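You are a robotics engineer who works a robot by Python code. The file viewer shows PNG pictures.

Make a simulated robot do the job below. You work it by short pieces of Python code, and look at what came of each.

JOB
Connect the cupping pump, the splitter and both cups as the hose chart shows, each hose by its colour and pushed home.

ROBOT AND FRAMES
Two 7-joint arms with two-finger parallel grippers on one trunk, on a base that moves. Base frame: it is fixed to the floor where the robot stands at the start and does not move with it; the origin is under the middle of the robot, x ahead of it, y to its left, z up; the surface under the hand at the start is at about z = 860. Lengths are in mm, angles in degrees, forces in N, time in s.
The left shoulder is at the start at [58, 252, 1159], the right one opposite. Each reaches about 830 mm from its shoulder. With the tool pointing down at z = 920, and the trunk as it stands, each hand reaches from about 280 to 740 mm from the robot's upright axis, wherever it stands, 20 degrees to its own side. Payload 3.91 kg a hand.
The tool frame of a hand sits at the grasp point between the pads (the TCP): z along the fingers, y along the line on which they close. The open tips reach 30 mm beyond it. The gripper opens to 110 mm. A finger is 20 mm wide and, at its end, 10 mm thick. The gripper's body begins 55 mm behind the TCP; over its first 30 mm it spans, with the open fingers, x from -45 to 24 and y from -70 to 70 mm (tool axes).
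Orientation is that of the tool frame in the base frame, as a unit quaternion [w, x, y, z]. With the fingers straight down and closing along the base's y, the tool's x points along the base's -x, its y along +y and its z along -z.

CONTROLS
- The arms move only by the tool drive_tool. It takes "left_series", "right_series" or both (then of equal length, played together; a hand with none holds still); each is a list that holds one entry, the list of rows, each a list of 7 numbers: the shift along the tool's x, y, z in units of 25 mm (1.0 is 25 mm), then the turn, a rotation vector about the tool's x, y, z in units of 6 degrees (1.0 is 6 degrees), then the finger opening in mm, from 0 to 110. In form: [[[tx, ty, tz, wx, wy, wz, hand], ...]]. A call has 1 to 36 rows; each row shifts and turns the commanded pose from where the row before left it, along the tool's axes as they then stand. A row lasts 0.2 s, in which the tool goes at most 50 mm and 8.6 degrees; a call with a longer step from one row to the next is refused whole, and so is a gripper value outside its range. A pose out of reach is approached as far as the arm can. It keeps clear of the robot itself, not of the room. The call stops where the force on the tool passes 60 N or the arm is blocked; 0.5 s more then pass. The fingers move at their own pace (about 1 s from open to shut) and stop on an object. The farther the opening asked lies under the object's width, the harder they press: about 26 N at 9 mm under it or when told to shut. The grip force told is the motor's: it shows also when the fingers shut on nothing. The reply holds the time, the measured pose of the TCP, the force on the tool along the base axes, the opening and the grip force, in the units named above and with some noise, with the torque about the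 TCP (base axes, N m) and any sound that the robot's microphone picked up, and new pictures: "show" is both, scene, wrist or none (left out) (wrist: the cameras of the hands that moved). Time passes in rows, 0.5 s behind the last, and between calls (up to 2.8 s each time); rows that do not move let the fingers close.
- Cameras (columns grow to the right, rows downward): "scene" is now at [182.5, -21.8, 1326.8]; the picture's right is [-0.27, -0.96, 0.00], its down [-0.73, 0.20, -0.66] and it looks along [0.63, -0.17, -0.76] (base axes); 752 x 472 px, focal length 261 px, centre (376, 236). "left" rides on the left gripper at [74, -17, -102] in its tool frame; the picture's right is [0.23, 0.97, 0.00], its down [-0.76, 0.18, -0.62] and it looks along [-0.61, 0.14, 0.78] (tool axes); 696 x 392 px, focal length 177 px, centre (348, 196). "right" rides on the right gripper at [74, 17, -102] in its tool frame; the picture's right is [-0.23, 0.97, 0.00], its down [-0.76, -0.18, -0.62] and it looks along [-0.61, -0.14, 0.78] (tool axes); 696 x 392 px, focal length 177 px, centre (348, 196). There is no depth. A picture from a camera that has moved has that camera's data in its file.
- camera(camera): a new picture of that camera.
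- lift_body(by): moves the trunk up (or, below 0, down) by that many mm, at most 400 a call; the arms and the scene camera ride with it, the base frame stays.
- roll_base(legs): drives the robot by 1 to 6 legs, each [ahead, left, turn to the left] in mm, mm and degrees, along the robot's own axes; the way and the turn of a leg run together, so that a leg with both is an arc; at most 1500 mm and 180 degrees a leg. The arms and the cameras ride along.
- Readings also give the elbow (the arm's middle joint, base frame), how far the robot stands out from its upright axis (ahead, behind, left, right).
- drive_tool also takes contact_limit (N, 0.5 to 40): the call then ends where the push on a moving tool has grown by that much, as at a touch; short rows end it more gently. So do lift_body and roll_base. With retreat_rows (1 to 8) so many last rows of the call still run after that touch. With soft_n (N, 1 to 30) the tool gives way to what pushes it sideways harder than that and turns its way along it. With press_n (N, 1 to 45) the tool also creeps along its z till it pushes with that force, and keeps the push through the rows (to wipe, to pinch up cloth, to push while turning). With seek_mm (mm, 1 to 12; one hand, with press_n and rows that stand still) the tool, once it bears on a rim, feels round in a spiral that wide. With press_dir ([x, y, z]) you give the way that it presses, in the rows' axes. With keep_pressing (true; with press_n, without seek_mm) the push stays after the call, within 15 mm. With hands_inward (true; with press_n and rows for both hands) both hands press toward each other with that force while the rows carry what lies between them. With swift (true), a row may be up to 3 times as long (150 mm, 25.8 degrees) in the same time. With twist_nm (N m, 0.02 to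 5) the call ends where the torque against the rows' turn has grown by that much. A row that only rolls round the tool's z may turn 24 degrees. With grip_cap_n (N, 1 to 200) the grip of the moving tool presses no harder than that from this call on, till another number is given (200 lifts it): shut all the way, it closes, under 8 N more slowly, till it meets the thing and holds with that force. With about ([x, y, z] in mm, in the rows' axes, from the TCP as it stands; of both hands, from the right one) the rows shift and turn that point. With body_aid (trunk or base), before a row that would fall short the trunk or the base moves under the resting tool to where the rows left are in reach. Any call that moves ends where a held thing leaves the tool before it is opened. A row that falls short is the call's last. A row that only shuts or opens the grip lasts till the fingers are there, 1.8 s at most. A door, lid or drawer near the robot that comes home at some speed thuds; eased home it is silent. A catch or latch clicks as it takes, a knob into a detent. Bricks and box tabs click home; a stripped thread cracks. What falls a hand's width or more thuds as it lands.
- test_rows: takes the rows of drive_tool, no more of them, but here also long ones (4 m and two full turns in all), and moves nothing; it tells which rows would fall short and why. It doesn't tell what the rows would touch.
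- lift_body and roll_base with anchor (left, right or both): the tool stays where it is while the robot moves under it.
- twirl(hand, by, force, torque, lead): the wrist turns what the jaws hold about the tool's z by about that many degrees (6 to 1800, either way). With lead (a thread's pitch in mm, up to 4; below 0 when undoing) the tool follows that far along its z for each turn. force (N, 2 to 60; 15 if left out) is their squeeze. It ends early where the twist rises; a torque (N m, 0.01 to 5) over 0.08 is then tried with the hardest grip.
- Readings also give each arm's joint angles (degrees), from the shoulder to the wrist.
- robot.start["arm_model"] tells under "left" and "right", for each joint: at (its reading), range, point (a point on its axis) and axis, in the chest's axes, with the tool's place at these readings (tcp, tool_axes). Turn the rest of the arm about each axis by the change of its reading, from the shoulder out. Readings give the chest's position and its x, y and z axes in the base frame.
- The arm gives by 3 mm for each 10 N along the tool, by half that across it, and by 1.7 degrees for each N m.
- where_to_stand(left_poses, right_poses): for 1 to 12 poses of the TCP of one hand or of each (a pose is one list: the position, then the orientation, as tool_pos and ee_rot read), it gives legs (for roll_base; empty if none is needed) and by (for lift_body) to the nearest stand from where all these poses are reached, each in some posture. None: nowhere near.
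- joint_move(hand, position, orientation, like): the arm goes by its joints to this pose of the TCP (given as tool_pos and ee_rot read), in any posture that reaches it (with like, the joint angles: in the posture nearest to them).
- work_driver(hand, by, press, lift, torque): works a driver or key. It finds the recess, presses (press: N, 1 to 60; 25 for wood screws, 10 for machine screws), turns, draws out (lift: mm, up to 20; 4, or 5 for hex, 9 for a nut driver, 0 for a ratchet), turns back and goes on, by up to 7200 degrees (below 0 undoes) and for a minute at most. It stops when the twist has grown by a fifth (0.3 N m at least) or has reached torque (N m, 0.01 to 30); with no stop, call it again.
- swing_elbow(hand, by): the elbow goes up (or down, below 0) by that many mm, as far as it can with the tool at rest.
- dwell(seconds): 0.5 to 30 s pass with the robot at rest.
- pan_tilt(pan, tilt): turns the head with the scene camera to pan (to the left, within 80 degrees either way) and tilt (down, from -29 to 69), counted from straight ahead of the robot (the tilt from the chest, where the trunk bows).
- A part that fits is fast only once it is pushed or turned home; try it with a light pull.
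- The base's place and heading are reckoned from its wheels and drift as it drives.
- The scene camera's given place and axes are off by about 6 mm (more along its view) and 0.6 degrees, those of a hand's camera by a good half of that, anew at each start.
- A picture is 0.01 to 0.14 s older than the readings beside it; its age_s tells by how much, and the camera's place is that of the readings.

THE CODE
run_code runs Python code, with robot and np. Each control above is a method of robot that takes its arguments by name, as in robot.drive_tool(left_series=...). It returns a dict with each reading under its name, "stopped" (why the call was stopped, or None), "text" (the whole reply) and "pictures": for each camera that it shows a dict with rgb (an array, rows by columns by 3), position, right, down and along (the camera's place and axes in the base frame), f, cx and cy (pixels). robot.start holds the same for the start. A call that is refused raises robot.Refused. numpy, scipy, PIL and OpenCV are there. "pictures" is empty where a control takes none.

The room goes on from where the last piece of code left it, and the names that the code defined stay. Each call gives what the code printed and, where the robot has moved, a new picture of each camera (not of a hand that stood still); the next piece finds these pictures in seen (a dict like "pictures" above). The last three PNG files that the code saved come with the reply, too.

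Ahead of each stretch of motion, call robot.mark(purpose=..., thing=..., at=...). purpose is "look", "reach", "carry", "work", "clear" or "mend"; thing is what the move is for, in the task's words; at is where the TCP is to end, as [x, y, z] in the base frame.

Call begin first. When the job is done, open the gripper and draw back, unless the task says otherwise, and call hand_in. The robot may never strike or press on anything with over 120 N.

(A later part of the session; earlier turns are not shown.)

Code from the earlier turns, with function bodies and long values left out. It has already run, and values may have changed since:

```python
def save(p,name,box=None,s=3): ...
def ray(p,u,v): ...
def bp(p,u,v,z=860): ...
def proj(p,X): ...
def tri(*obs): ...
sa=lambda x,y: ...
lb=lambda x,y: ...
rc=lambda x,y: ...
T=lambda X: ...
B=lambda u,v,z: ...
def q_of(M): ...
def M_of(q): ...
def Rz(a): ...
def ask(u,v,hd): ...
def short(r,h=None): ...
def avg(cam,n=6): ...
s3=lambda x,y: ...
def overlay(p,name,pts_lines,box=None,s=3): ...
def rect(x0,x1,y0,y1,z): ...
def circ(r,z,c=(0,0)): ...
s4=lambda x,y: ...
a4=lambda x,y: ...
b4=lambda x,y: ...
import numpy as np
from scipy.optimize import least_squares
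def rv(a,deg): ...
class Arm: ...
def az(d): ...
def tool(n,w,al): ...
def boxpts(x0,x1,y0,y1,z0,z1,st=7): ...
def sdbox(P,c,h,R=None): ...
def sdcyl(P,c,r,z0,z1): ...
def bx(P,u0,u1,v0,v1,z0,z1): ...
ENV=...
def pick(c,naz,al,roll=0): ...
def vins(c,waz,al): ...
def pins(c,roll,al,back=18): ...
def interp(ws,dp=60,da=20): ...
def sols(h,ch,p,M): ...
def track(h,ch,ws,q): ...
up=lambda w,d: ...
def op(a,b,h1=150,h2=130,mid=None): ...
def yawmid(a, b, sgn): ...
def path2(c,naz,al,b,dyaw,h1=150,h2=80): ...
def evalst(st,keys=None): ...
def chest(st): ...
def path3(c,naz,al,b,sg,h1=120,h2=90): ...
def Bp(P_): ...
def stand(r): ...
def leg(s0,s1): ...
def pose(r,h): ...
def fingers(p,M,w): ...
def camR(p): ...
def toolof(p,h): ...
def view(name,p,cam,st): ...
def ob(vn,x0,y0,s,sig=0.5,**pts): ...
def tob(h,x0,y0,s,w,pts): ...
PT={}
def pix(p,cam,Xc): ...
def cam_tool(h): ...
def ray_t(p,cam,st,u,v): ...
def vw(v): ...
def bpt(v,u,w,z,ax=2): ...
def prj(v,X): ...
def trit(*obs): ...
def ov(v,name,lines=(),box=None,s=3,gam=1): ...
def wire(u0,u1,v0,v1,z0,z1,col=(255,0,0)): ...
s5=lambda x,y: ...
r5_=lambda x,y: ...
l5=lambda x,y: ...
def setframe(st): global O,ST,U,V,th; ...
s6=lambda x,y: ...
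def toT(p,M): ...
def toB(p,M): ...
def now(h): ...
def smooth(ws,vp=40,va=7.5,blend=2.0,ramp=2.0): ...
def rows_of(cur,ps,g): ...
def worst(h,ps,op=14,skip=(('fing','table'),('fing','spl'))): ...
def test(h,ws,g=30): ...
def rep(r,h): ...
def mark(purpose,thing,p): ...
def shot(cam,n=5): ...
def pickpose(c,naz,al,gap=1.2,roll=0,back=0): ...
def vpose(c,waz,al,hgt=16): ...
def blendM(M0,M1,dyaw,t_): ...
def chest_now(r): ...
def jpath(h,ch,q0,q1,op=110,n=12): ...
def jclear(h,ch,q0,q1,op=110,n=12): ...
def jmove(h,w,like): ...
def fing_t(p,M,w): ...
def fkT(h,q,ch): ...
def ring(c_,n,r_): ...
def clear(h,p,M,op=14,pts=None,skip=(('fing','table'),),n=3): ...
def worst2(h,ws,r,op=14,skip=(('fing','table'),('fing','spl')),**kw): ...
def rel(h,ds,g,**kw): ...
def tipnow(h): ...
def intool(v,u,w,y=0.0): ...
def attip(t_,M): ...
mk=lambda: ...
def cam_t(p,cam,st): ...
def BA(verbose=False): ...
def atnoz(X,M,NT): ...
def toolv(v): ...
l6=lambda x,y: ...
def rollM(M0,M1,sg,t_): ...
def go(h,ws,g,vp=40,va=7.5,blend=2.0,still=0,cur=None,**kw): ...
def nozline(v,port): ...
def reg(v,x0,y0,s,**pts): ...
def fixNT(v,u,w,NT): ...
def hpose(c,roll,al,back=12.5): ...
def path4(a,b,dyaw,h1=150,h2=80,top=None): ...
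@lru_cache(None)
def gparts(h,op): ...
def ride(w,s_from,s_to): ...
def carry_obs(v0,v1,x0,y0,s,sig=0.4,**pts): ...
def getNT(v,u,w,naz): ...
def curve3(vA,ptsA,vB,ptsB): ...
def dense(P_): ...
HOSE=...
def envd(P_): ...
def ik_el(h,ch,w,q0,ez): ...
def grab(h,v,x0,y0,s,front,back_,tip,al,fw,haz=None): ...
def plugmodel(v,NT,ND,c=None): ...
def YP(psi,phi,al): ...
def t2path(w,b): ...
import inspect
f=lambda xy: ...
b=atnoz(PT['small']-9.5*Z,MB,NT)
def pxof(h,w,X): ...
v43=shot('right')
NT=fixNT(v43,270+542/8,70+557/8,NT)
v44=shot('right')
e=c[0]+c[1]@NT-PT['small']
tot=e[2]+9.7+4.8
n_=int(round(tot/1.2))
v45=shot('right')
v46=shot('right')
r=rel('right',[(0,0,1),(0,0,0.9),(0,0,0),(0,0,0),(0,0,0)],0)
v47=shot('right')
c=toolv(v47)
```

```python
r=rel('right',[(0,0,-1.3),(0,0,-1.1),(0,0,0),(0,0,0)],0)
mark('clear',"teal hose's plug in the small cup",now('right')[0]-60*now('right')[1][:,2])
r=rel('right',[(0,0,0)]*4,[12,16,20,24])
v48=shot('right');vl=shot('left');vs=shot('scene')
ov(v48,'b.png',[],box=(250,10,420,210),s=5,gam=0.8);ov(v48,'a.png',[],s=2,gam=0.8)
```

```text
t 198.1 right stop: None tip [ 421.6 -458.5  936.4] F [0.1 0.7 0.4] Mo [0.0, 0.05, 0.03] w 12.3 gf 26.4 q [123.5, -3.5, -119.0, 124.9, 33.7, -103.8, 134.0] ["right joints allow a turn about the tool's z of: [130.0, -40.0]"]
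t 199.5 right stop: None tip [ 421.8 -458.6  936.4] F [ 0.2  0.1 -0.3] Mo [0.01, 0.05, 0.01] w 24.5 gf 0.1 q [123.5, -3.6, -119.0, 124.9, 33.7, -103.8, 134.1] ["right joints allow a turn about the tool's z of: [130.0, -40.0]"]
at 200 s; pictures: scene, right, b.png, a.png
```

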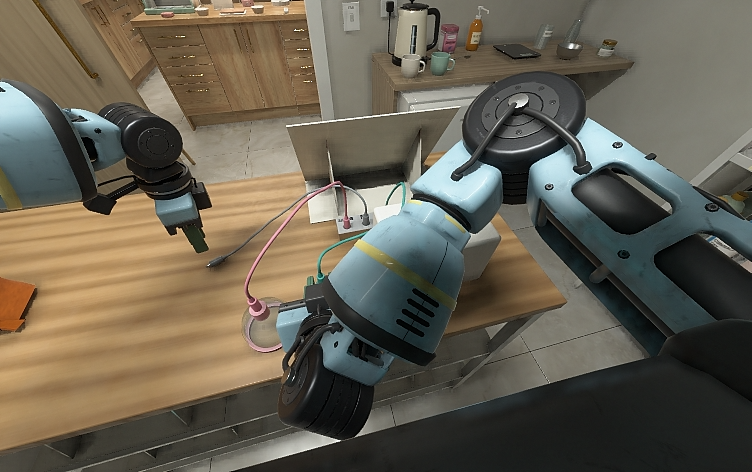

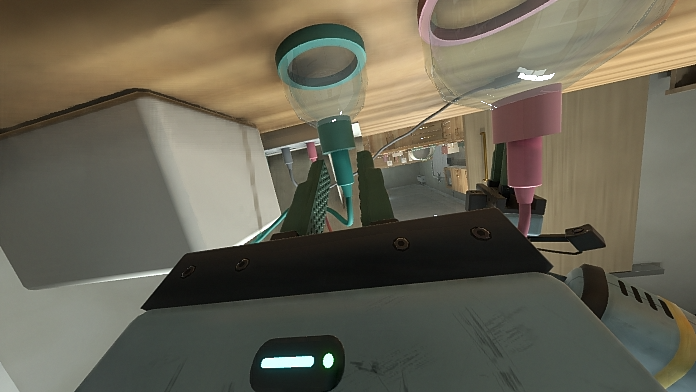

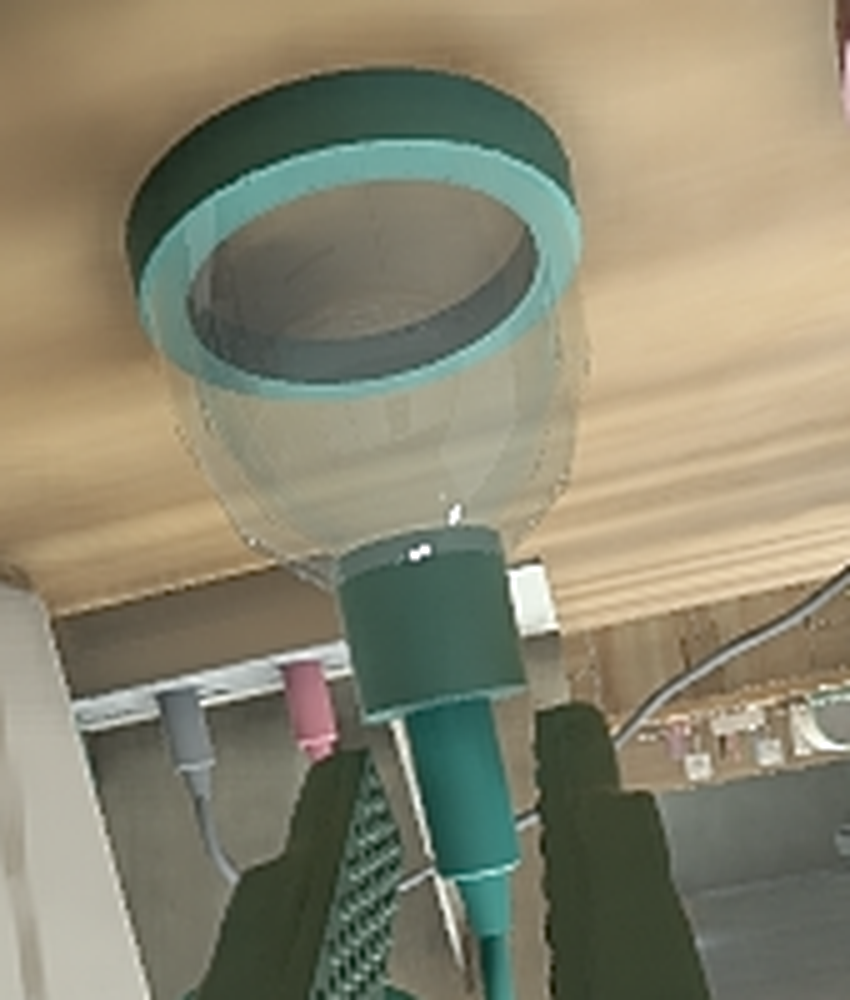

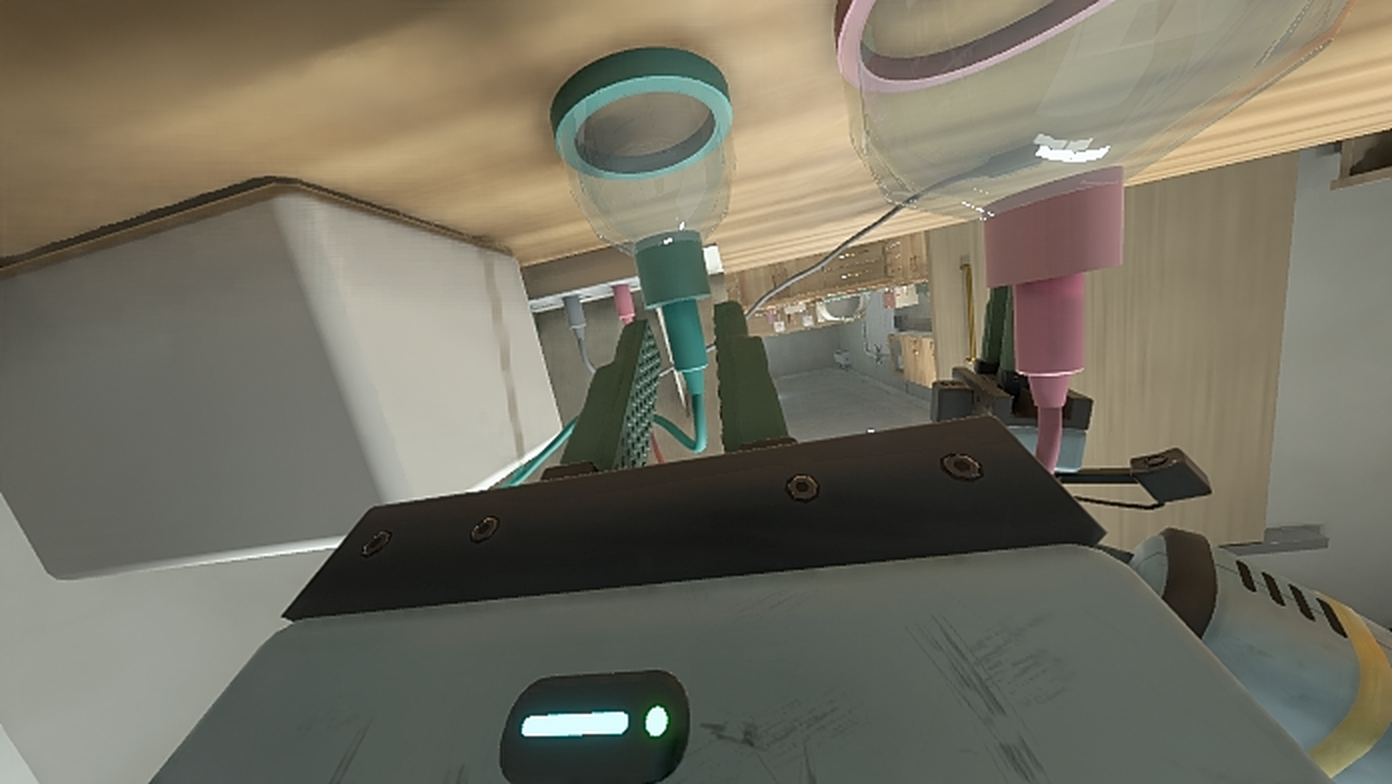

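```python
print('shelf foot',bpt('S_64',1155/2,574/2,0),'shelf edge low',bpt('S_64',1315/2,712/2,0))
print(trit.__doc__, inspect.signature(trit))
print('shelf foot R',bpt('R_65',1018/2,145/2,0),bpt('R_65',860/2,45/2,0))
print(r['text'])
print(ENV.keys(),HOSE.keys())
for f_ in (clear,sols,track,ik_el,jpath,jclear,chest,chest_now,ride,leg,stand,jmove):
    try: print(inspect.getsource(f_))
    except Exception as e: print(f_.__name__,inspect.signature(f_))
```

```text
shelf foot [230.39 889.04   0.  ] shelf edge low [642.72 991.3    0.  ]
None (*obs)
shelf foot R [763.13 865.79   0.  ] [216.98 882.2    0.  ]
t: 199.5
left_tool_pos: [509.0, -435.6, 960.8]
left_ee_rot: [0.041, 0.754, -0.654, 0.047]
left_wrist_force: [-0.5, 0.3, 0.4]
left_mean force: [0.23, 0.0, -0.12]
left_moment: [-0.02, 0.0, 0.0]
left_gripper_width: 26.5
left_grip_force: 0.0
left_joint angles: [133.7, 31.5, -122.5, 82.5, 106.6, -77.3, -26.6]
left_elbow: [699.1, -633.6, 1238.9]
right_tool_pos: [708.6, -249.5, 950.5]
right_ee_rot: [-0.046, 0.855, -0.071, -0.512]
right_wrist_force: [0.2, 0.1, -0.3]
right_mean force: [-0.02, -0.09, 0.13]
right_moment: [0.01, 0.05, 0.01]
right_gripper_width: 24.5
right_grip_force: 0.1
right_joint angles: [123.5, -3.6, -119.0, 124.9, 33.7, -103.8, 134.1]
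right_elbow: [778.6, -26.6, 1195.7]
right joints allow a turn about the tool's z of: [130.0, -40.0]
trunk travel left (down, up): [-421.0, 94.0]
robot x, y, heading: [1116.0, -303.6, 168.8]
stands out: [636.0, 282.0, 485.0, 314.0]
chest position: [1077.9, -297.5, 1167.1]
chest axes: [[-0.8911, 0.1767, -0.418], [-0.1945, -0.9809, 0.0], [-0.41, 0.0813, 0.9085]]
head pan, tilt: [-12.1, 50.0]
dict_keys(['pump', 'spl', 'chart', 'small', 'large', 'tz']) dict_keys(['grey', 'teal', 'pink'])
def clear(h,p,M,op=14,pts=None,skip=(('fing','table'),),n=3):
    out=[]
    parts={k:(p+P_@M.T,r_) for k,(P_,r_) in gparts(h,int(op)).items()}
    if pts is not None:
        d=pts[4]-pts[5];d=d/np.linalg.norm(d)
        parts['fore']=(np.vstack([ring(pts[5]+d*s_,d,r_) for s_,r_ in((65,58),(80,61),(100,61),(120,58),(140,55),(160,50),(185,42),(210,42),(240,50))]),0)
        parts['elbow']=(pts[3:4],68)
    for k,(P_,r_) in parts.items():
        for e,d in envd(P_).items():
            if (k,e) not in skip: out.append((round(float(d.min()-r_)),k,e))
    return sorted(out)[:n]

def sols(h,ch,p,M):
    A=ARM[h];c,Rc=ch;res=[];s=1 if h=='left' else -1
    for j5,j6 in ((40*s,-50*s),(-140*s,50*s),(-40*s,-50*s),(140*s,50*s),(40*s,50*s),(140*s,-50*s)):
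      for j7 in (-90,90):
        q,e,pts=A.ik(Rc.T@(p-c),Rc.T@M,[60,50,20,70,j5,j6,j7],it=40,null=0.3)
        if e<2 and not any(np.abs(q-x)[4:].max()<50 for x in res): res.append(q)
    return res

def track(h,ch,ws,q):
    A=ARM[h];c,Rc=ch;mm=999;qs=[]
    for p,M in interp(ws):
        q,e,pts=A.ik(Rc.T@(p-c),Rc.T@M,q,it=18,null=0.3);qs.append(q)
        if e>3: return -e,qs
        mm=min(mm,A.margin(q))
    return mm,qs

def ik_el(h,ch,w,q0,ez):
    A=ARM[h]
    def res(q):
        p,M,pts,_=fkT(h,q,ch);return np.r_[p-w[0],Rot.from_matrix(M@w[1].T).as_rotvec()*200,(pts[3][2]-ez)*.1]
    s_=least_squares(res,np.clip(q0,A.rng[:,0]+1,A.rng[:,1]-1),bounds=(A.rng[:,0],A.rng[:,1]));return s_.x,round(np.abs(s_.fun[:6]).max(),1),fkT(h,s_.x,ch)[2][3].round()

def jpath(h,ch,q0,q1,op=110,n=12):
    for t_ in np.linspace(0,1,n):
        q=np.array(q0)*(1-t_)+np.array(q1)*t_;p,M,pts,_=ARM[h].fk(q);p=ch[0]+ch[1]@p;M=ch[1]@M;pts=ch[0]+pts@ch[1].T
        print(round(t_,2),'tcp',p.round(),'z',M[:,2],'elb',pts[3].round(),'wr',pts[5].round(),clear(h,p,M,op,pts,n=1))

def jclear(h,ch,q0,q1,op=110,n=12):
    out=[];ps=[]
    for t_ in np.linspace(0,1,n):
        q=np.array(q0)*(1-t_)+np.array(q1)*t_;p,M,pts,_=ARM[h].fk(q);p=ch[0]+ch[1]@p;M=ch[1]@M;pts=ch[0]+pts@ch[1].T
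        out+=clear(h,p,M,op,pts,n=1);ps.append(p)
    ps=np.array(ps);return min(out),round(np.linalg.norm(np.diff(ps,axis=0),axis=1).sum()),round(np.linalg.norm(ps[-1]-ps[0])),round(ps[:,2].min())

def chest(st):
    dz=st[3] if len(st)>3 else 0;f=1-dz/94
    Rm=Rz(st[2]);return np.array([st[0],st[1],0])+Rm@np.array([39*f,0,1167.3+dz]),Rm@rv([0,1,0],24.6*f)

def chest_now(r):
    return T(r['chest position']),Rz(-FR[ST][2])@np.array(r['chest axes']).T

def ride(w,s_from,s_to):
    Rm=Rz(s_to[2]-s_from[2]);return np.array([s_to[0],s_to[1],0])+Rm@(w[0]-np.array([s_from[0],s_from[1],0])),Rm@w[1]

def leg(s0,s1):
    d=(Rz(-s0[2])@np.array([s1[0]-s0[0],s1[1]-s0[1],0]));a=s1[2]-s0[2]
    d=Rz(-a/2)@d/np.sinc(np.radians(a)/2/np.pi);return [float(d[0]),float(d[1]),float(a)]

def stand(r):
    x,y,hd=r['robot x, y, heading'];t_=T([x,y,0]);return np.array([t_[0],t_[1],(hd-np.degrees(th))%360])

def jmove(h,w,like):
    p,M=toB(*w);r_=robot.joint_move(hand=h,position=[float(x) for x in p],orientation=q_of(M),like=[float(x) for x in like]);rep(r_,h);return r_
at 200 s; pictures: none, as the robot has not moved
```

```python
c=now('right')
ws=[(c[0]-25*c[1][:,2],c[1]),(c[0]-48*c[1][:,2]+np.array([0,3,18]),c[1]),attip((468,-410,1030),YP(8,84,62)),attip((455,-300,1080),YP(28,64,62)),attip((445,-150,1095),YP(50,55,62))]
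print(worst2('right',ws,r,op=27));tt=test('right',ws,27);print(tt)
print([pxof('right',ws[-1],X) for X in[(300,-230,1000),(425,-458,980),(265,-298,950)]])
if 'every row' in tt:
    mark('clear',"teal hose's plug in the small cup",ws[-1][0])
    r=go('right',ws,27,vp=30,blend=2.0,still=1)
    v49=shot('right');vs=shot('scene');ov(v49,'a.png',[],s=2,gam=0.8);ov(vs,'b.png',[],s=2)
```

```text
(14, [(9, 'fing', 'small', 0), (50, 'fing', 'pump', 4), (51, 'fing', 'large', 0), (58, 'body', 'pink', 0), (64, 'body', 'large', 0)], [126.0, 77.0, -77.0, 125.0, 107.0, -81.0, -0.0])
right hand would fall short: row 3, 4, 5 (row 3: joint 4 at its end (1 is at the shoulder); short by 7.0 mm and 1.0 degrees; another posture of the arm reaches the last pose; with body_aid the robot looks for a place from which the rows are in reach)
[(array([ 536.,  -73., 1176.]), array([327., 176.]), np.float64(329.0)), (array([ 536.,  -73., 1176.]), array([446., 168.]), np.float64(386.0)), (array([ 536.,  -73., 1176.]), array([342., 172.]), np.float64(414.0))]
at 200 s; pictures: scene
```

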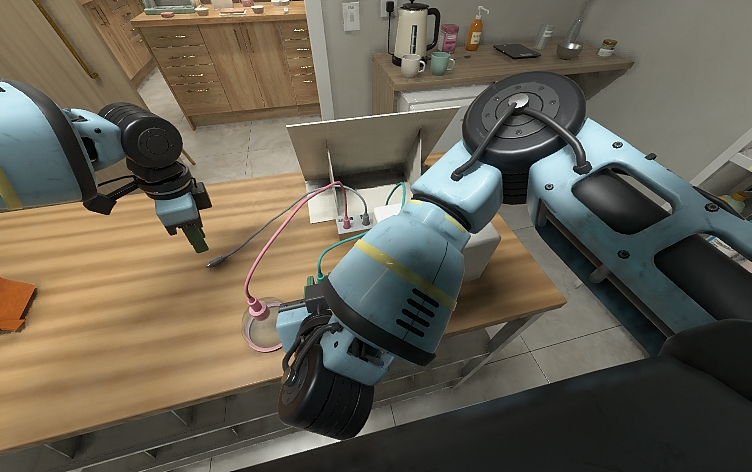

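```python
ws=[attip((441,-458.3,946),YP(0,86,62)),attip((460,-457,972),YP(0,76,62)),attip((462,-420,1035),YP(6,62,62)),attip((452,-300,1080),YP(26,54,62)),attip((445,-150,1095),YP(42,52,62))]
print(worst2('right',ws,r,op=27));tt=test('right',ws,27);print(tt)
print([pxof('right',ws[-1],X) for X in[(300,-230,1000),(425,-458,980),(265,-298,950)]])
if 'every row' in tt:
    mark('clear',"teal hose's plug in the small cup",ws[-1][0])
    r=go('right',ws,27,vp=30,va=6,blend=2.0,still=1)
    v49=shot('right');vs=shot('scene');ov(v49,'a.png',[],s=2,gam=0.8);ov(vs,'b.png',[],s=2)
```

```text
(14, [(9, 'fing', 'small', 0), (51, 'fing', 'large', 0), (56, 'body', 'pink', 0), (57, 'fing', 'pump', 5), (65, 'body', 'large', 0)], [132.0, 75.0, -82.0, 126.0, 105.0, -83.0, 10.0])
every row is in reach
[(array([ 542.,  -90., 1182.]), array([340., 180.]), np.float64(332.0)), (array([ 542.,  -90., 1182.]), array([468., 164.]), np.float64(357.0)), (array([ 542.,  -90., 1182.]), array([357., 176.]), np.float64(414.0))]
t 203.3 right stop: None tip [ 444.  -148.5 1095.7] F [-0.2 -0.4 -0.4] Mo [0.02, 0.01, -0.01] w 27.4 gf 0.1 q [129.0, 75.2, -78.6, 126.3, 104.1, -83.9, 10.4] ["right joints allow a turn about the tool's z of: [160.0, -180.0]"]
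at 203 s; pictures: scene, right, a.png, b.png
```

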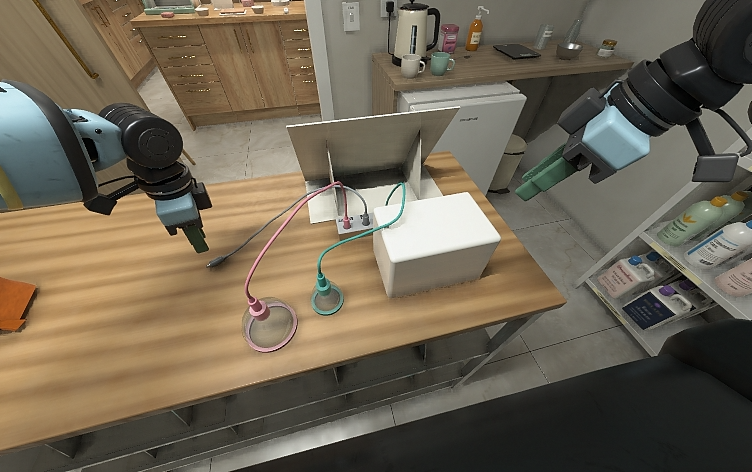

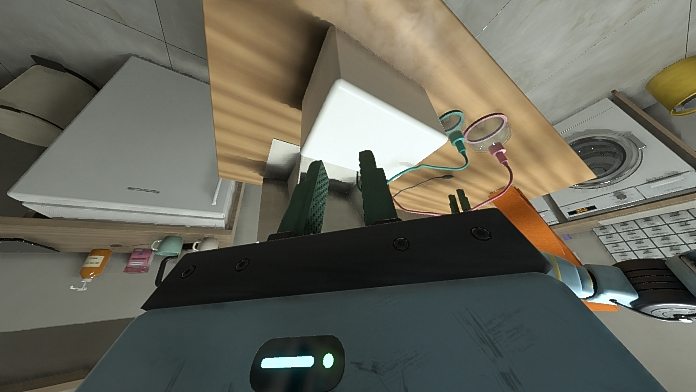

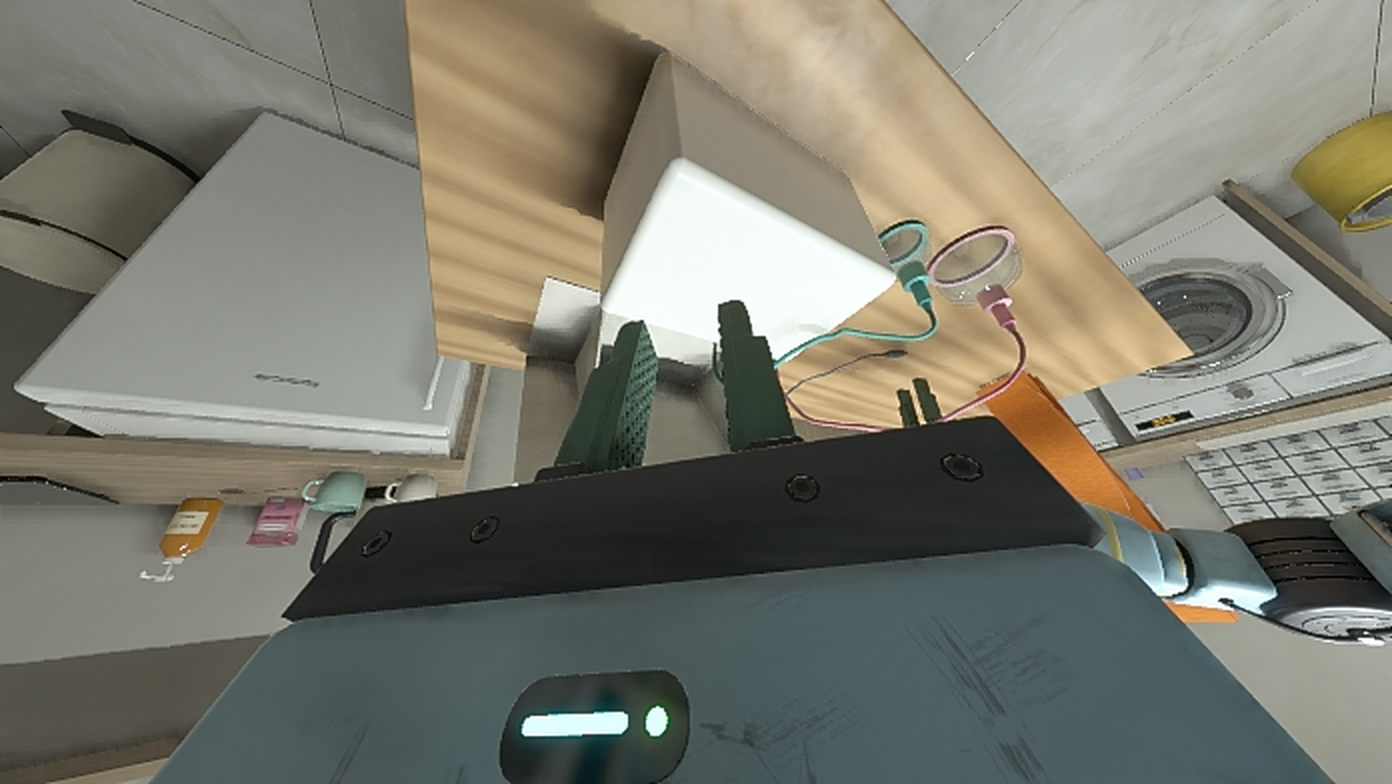

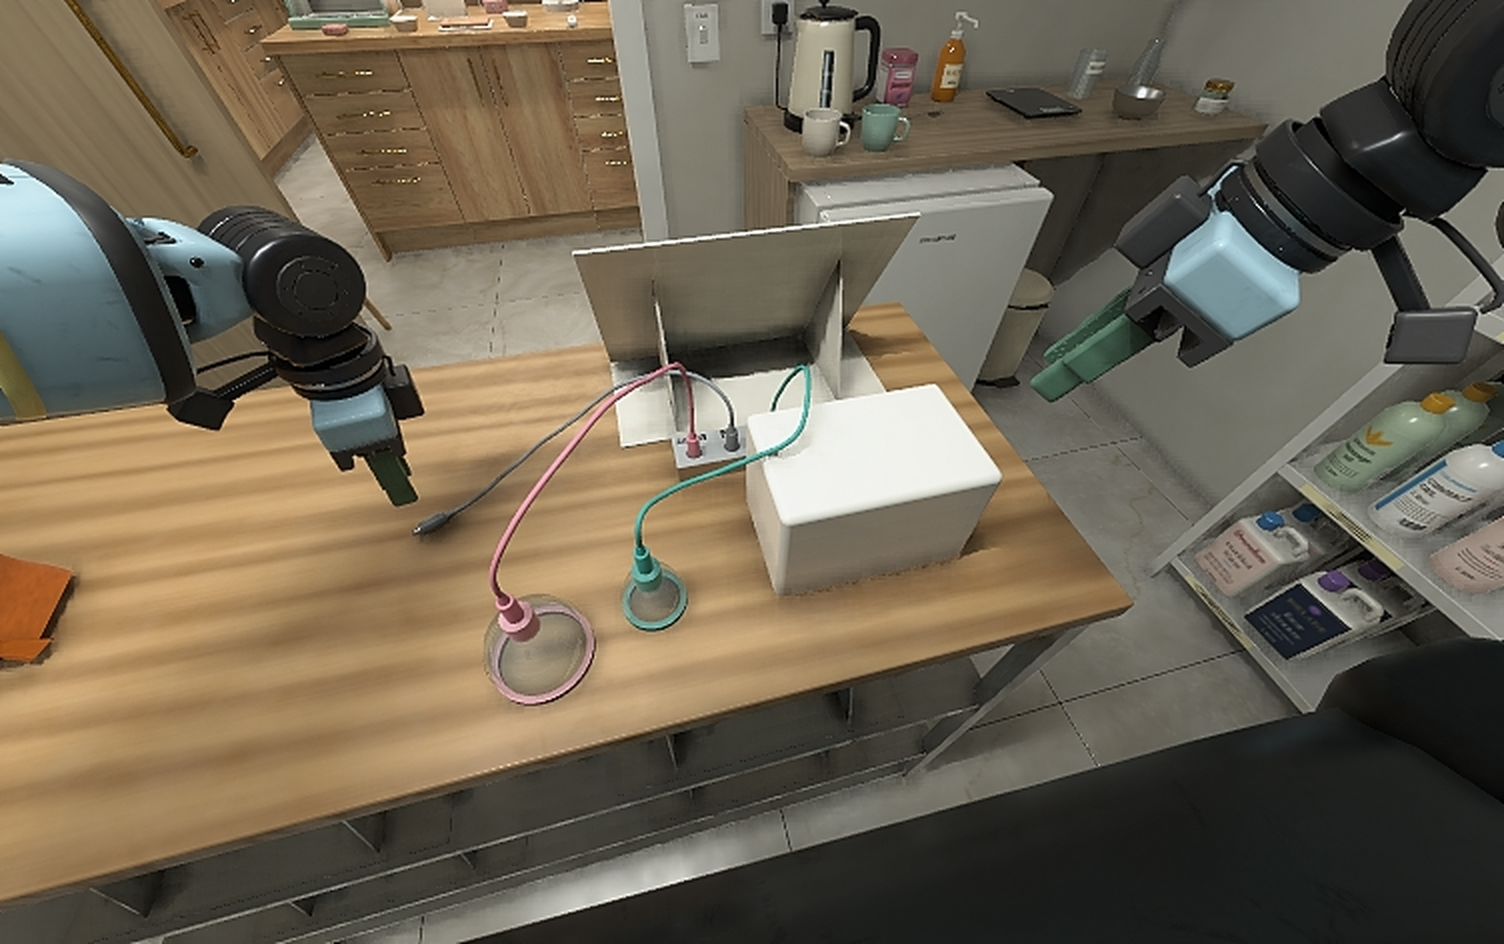

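```python
vS=vs
ov(vS,'a.png',[],box=(230,160,440,320),s=6,gam=0.8)
ov(v49,'b.png',[],box=(330,110,530,230),s=6,gam=0.7)
ov(v43,'c.png',[],box=(210,150,330,250),s=8,gam=0.7)
print(HOSE,ENV)
```

```text
{'grey': array([[ 265.  , -344.  ,  890.  ],
       [ 265.14, -344.  ,  897.  ],
       [ 265.29, -344.  ,  904.  ],
       [ 265.43, -344.  ,  911.  ],
       [ 265.57, -344.  ,  918.  ],
       [ 265.71, -344.  ,  925.  ],
       [ 265.86, -344.  ,  932.  ],
       [ 266.  , -344.  ,  939.  ],
       [ 266.  , -344.  ,  939.  ],
       [ 264.14, -345.29,  942.71],
       [ 262.29, -346.57,  946.43],
       [ 260.43, -347.86,  950.14],
       [ 258.57, -349.14,  953.86],
       [ 256.71, -350.43,  957.57],
       [ 254.86, -351.71,  961.29],
       [ 253.  , -353.  ,  965.  ],
       [ 253.  , -353.  ,  965.  ],
       [ 249.71, -357.  ,  966.14],
       [ 246.43, -361.  ,  967.29],
       [ 243.14, -365.  ,  968.43],
       [ 239.86, -369.  ,  969.57],
       [ 236.57, -373.  ,  970.71],
       [ 233.29, -377.  ,  971.86],
       [ 230.  , -381.  ,  973.  ],
       [ 230.  , -381.  ,  973.  ],
       [ 227.29, -385.43,  972.  ],
       [ 224.57, -389.86,  971.  ],
       [ 221.86, -394.29,  970.  ],
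       [ 219.14, -398.71,  969.  ],
       [ 216.43, -403.14,  968.  ],
       [ 213.71, -407.57,  967.  ],
       [ 211.  , -412.  ,  966.  ],
       [ 211.  , -412.  ,  966.  ],
       [ 209.57, -417.71,  963.71],
       [ 208.14, -423.43,  961.43],
       [ 206.71, -429.14,  959.14],
       [ 205.29, -434.86,  956.86],
       [ 203.86, -440.57,  954.57],
       [ 202.43, -446.29,  952.29],
       [ 201.  , -452.  ,  950.  ],
       [ 201.  , -452.  ,  950.  ],
       [ 201.57, -459.57,  946.43],
       [ 202.14, -467.14,  942.86],
       [ 202.71, -474.71,  939.29],
       [ 203.29, -482.29,  935.71],
       [ 203.86, -489.86,  932.14],
       [ 204.43, -497.43,  928.57],
       [ 205.  , -505.  ,  925.  ],
       [ 205.  , -505.  ,  925.  ],
       [ 207.43, -513.57,  921.14],
       [ 209.86, -522.14,  917.29],
       [ 212.29, -530.71,  913.43],
       [ 214.71, -539.29,  909.57],
       [ 217.14, -547.86,  905.71],
       [ 219.57, -556.43,  901.86],
       [ 222.  , -565.  ,  898.  ],
       [ 222.  , -565.  ,  898.  ],
       [ 225.29, -572.86,  895.14],
       [ 228.57, -580.71,  892.29],
       [ 231.86, -588.57,  889.43],
       [ 235.14, -596.43,  886.57],
       [ 238.43, -604.29,  883.71],
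       [ 241.71, -612.14,  880.86],
       [ 245.  , -620.  ,  878.  ],
       [ 245.  , -620.  ,  878.  ],
       [ 249.71, -628.71,  876.57],
       [ 254.43, -637.43,  875.14],
       [ 259.14, -646.14,  873.71],
       [ 263.86, -654.86,  872.29],
       [ 268.57, -663.57,  870.86],
       [ 273.29, -672.29,  869.43],
       [ 278.  , -681.  ,  868.  ]]), 'teal': array([[ 265.  , -298.  ,  890.  ],
       [ 265.  , -298.  ,  897.14],
       [ 265.  , -298.  ,  904.29],
       [ 265.  , -298.  ,  911.43],
       [ 265.  , -298.  ,  918.57],
       [ 265.  , -298.  ,  925.71],
       [ 265.  , -298.  ,  932.86],
       [ 265.  , -298.  ,  940.  ],
       [ 265.  , -298.  ,  940.  ],
       [ 265.71, -294.71,  945.  ],
       [ 266.43, -291.43,  950.  ],
       [ 267.14, -288.14,  955.  ],
       [ 267.86, -284.86,  960.  ],
       [ 268.57, -281.57,  965.  ],
       [ 269.29, -278.29,  970.  ],
       [ 270.  , -275.  ,  975.  ],
       [ 270.  , -275.  ,  975.  ],
       [ 271.43, -269.29,  975.  ],
       [ 272.86, -263.57,  975.  ],
       [ 274.29, -257.86,  975.  ],
       [ 275.71, -252.14,  975.  ],
       [ 277.14, -246.43,  975.  ],
       [ 278.57, -240.71,  975.  ],
       [ 280.  , -235.  ,  975.  ],
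       [ 280.  , -235.  ,  975.  ],
       [ 282.14, -225.71,  967.14],
       [ 284.29, -216.43,  959.29],
       [ 286.43, -207.14,  951.43],
       [ 288.57, -197.86,  943.57],
       [ 290.71, -188.57,  935.71],
       [ 292.86, -179.29,  927.86],
       [ 295.  , -170.  ,  920.  ],
       [ 295.  , -170.  ,  920.  ],
       [ 295.71, -161.43,  913.57],
       [ 296.43, -152.86,  907.14],
       [ 297.14, -144.29,  900.71],
       [ 297.86, -135.71,  894.29],
       [ 298.57, -127.14,  887.86],
       [ 299.29, -118.57,  881.43],
       [ 300.  , -110.  ,  875.  ],
       [ 300.  , -110.  ,  875.  ],
       [ 294.29, -105.  ,  873.57],
       [ 288.57, -100.  ,  872.14],
       [ 282.86,  -95.  ,  870.71],
       [ 277.14,  -90.  ,  869.29],
       [ 271.43,  -85.  ,  867.86],
       [ 265.71,  -80.  ,  866.43],
       [ 260.  ,  -75.  ,  865.  ]]), 'pink': array([[ 456.  , -563.  ,  940.  ],
       [ 456.  , -563.  ,  947.86],
       [ 456.  , -563.  ,  955.71],
       [ 456.  , -563.  ,  963.57],
       [ 456.  , -563.  ,  971.43],
       [ 456.  , -563.  ,  979.29],
       [ 456.  , -563.  ,  987.14],
       [ 456.  , -563.  ,  995.  ],
       [ 456.  , -563.  ,  995.  ],
       [ 453.  , -560.14, 1002.86],
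       [ 450.  , -557.29, 1010.71],
       [ 447.  , -554.43, 1018.57],
       [ 444.  , -551.57, 1026.43],
       [ 441.  , -548.71, 1034.29],
       [ 438.  , -545.86, 1042.14],
       [ 435.  , -543.  , 1050.  ],
       [ 435.  , -543.  , 1050.  ],
       [ 428.57, -536.86, 1054.29],
       [ 422.14, -530.71, 1058.57],
       [ 415.71, -524.57, 1062.86],
       [ 409.29, -518.43, 1067.14],
       [ 402.86, -512.29, 1071.43],
       [ 396.43, -506.14, 1075.71],
       [ 390.  , -500.  , 1080.  ],
       [ 390.  , -500.  , 1080.  ],
       [ 381.43, -492.14, 1079.29],
       [ 372.86, -484.29, 1078.57],
       [ 364.29, -476.43, 1077.86],
       [ 355.71, -468.57, 1077.14],
       [ 347.14, -460.71, 1076.43],
       [ 338.57, -452.86, 1075.71],
       [ 330.  , -445.  , 1075.  ],
       [ 330.  , -445.  , 1075.  ],
       [ 323.57, -438.86, 1068.57],
       [ 317.14, -432.71, 1062.14],
       [ 310.71, -426.57, 1055.71],
       [ 304.29, -420.43, 1049.29],
       [ 297.86, -414.29, 1042.86],
       [ 291.43, -408.14, 1036.43],
       [ 285.  , -402.  , 1030.  ],
       [ 285.  , -402.  , 1030.  ],
       [ 282.29, -400.29, 1021.43],
       [ 279.57, -398.57, 1012.86],
       [ 276.86, -396.86, 1004.29],
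       [ 274.14, -395.14,  995.71],
       [ 271.43, -393.43,  987.14],
       [ 268.71, -391.71,  978.57],
       [ 266.  , -390.  ,  970.  ],
       [ 266.  , -390.  ,  970.  ],
       [ 265.86, -389.86,  963.57],
       [ 265.71, -389.71,  957.14],
       [ 265.57, -389.57,  950.71],
       [ 265.43, -389.43,  944.29],
       [ 265.29, -389.29,  937.86],
       [ 265.14, -389.14,  931.43],
       [ 265.  , -389.  ,  925.  ]])} {'pump': (321, 452.5, -342, -143, 860, 990), 'spl': (235, 283, -413, -277, 860, 887), 'chart': (37, 170, -475, -115, 1090), 'small': (np.float64(425.70955184229473), np.float64(-458.683881629058), np.float64(923.6464814200865)), 'large': (np.float64(455.47211828451543), np.float64(-562.9531309209216), np.float64(939.4000196588449)), 'tz': 860}
at 203 s; pictures: a.png, b.png, c.png
```

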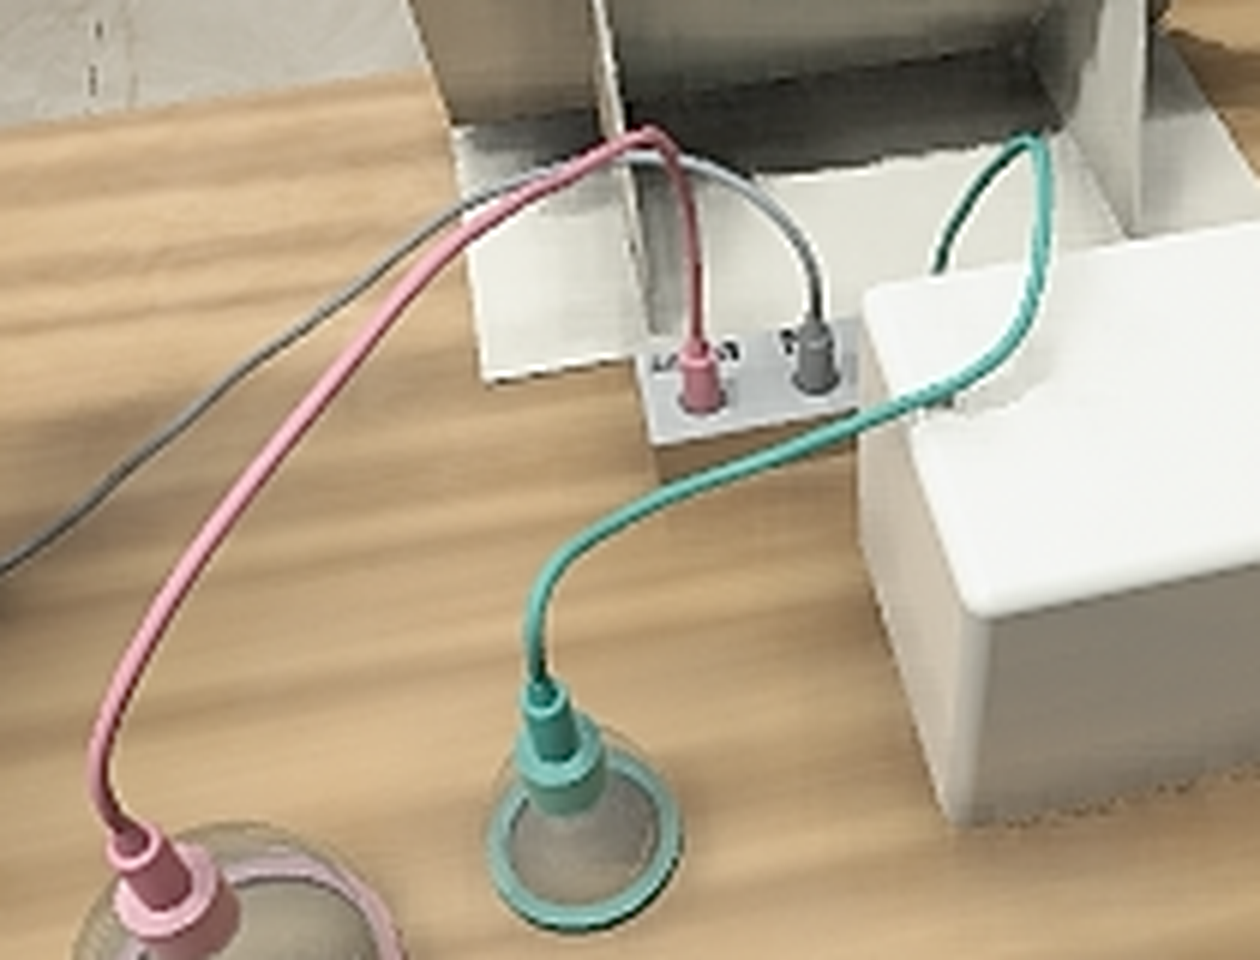

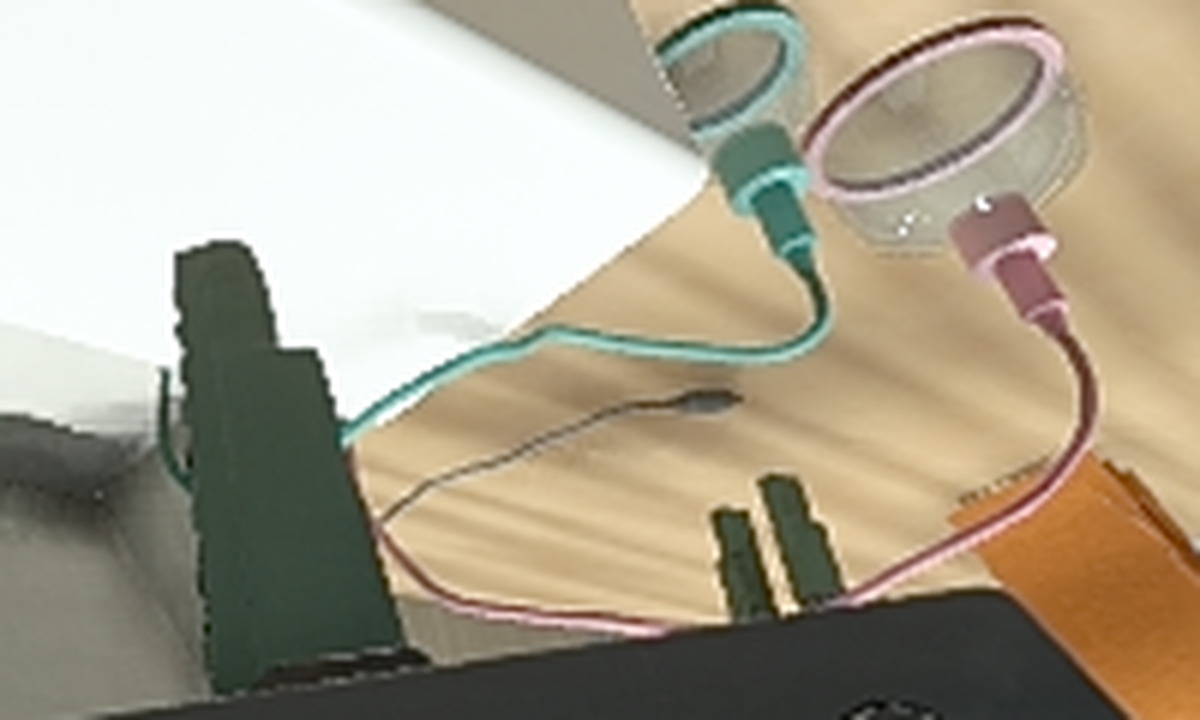

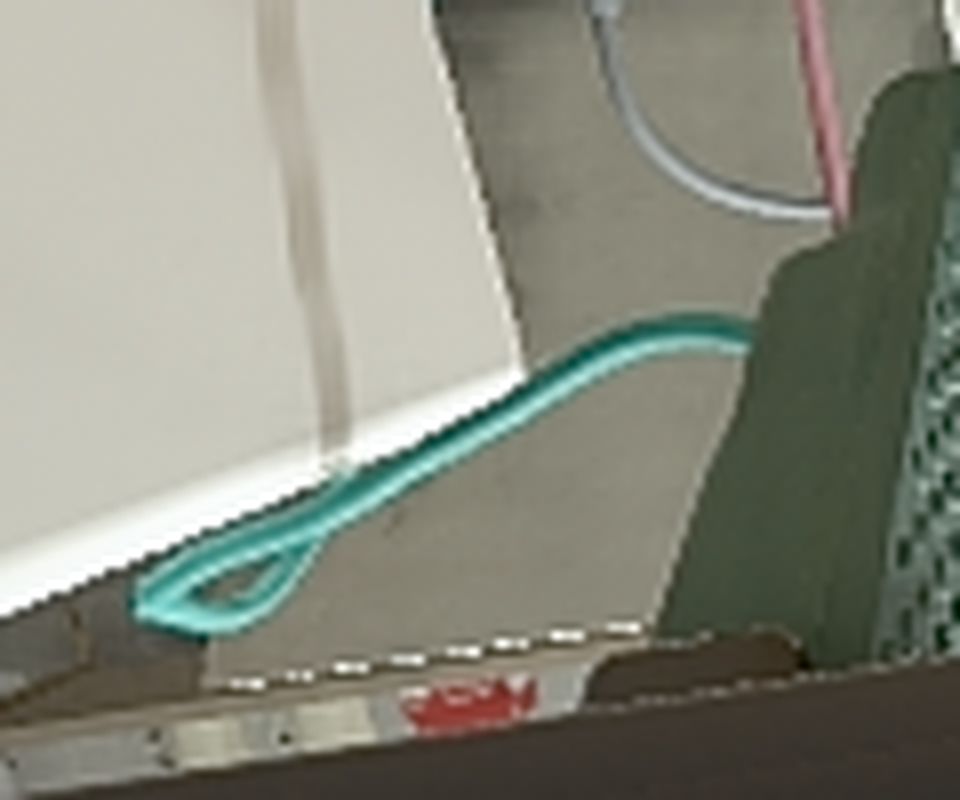

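```python
from scipy.interpolate import CubicSpline
def fithose(P0,fixed,obs,wl=0.02):
    P0=np.array(P0,float);free=[i for i in range(len(P0)) if i not in fixed]
    def curve(P,n=160):
        s=np.r_[0,np.cumsum(np.linalg.norm(np.diff(P,axis=0),axis=1))];return CubicSpline(s,P)(np.linspace(0,s[-1],n))
    def res(x):
        P=P0.copy();P[free]=x.reshape(-1,3);C=curve(P);out=[(x-P0[free].ravel())*0.02,np.diff(C[::8],3,axis=0).ravel()*0.15]
        for v,(x0,y0,s),pts,sg in obs:
            uv=prj(v,C);A_,B_=uv[:-1],uv[1:];D=B_-A_
            for p in pts:
                p=np.array([x0+p[0]/s,y0+p[1]/s]);t=np.clip(((p-A_)*D).sum(1)/(D*D).sum(1),0,1);out.append([np.linalg.norm(A_+t[:,None]*D-p,axis=1).min()/sg])
        return np.concatenate(out)
    s_=least_squares(res,P0[free].ravel(),max_nfev=60);P=P0.copy();P[free]=s_.x.reshape(-1,3);C=curve(P,70)
    print('cost',round(s_.cost,1),'len',np.linalg.norm(np.diff(C,axis=0),axis=1).sum());print(P.round().tolist());return C
Ct=fithose([(265,-298.5,890),(265,-298.5,912),(265,-298.5,926),(266,-292,965),(280,-278,1005),(310,-280,1022),(345,-295,1010),(365,-335,996),(390,-390,995),(415,-440,1000),(425.6,-458.3,962),(425.6,-458.3,948),(425.6,-458.3,926)],[0,1,2,10,11,12],
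 [(vS,(230,160,6),[(938,268),(955,225),(980,185),(1005,155),(1030,140),(1043,165),(1044,215),(1036,280),(1020,330),(985,365),(930,395),(860,423),(780,455),(700,482),(630,517),(575,550),(542,595),(535,650)],.3),
  (v49,(330,110,6),[(163,372),(162,420),(172,465),(187,487),(345,437),(400,400),(470,360),(550,333),(650,345),(750,355),(800,345),(823,310),(812,275)],.3),
  (v43,(210,150,8),[(300,560),(265,600),(215,622),(145,610),(200,570),(270,535)],2)])
Cp=fithose([(265,-389,890),(265,-389,912),(265,-389,926),(270,-392,975),(295,-405,1030),(340,-435,1065),(385,-475,1072),(425,-530,1055),(450,-555,1015),(455.4,-562.6,978),(455.4,-562.6,964),(455.4,-562.6,942)],[0,1,2,9,10,11],
 [(vS,(230,160,6),[(697,300),(692,220),(675,160),(652,133),(600,155),(530,192),(450,245),(370,335),(290,430),(210,540),(150,640),(105,730),(100,785)],.3),
  (v49,(330,110,6),[(350,455),(380,530),(410,575),(455,603),(550,620),(650,630),(860,595),(940,550),(1020,507),(1075,450),(1090,400),(1075,355)],.3)])
HOSE['teal']=Ct;HOSE['pink']=Cp
ov(vS,'a.png',[(Ct,(255,255,0)),(Cp,(255,255,0)),(HOSE['grey'],(255,0,0))],box=(190,160,440,320),s=5,gam=0.8)
ov(v48,'b.png',[(Ct,(255,255,0)),(Cp,(255,255,0))],box=(200,130,400,280),s=6,gam=0.7)
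```

```text
cost 80.0 len 506.48163068503175
[[265.0, -298.0, 890.0], [265.0, -298.0, 912.0], [265.0, -298.0, 926.0], [272.0, -289.0, 968.0], [289.0, -282.0, 1031.0], [289.0, -282.0, 1031.0], [373.0, -301.0, 1016.0], [385.0, -334.0, 1001.0], [372.0, -406.0, 964.0], [423.0, -455.0, 982.0], [426.0, -458.0, 962.0], [426.0, -458.0, 948.0], [426.0, -458.0, 926.0]]
cost 10.9 len 470.58935316450476
[[265.0, -389.0, 890.0], [265.0, -389.0, 912.0], [265.0, -389.0, 926.0], [266.0, -388.0, 931.0], [293.0, -398.0, 1036.0], [326.0, -420.0, 1054.0], [363.0, -451.0, 1069.0], [397.0, -487.0, 1059.0], [456.0, -559.0, 996.0], [455.0, -563.0, 978.0], [455.0, -563.0, 964.0], [455.0, -563.0, 942.0]]
at 203 s; pictures: a.png, b.png
```

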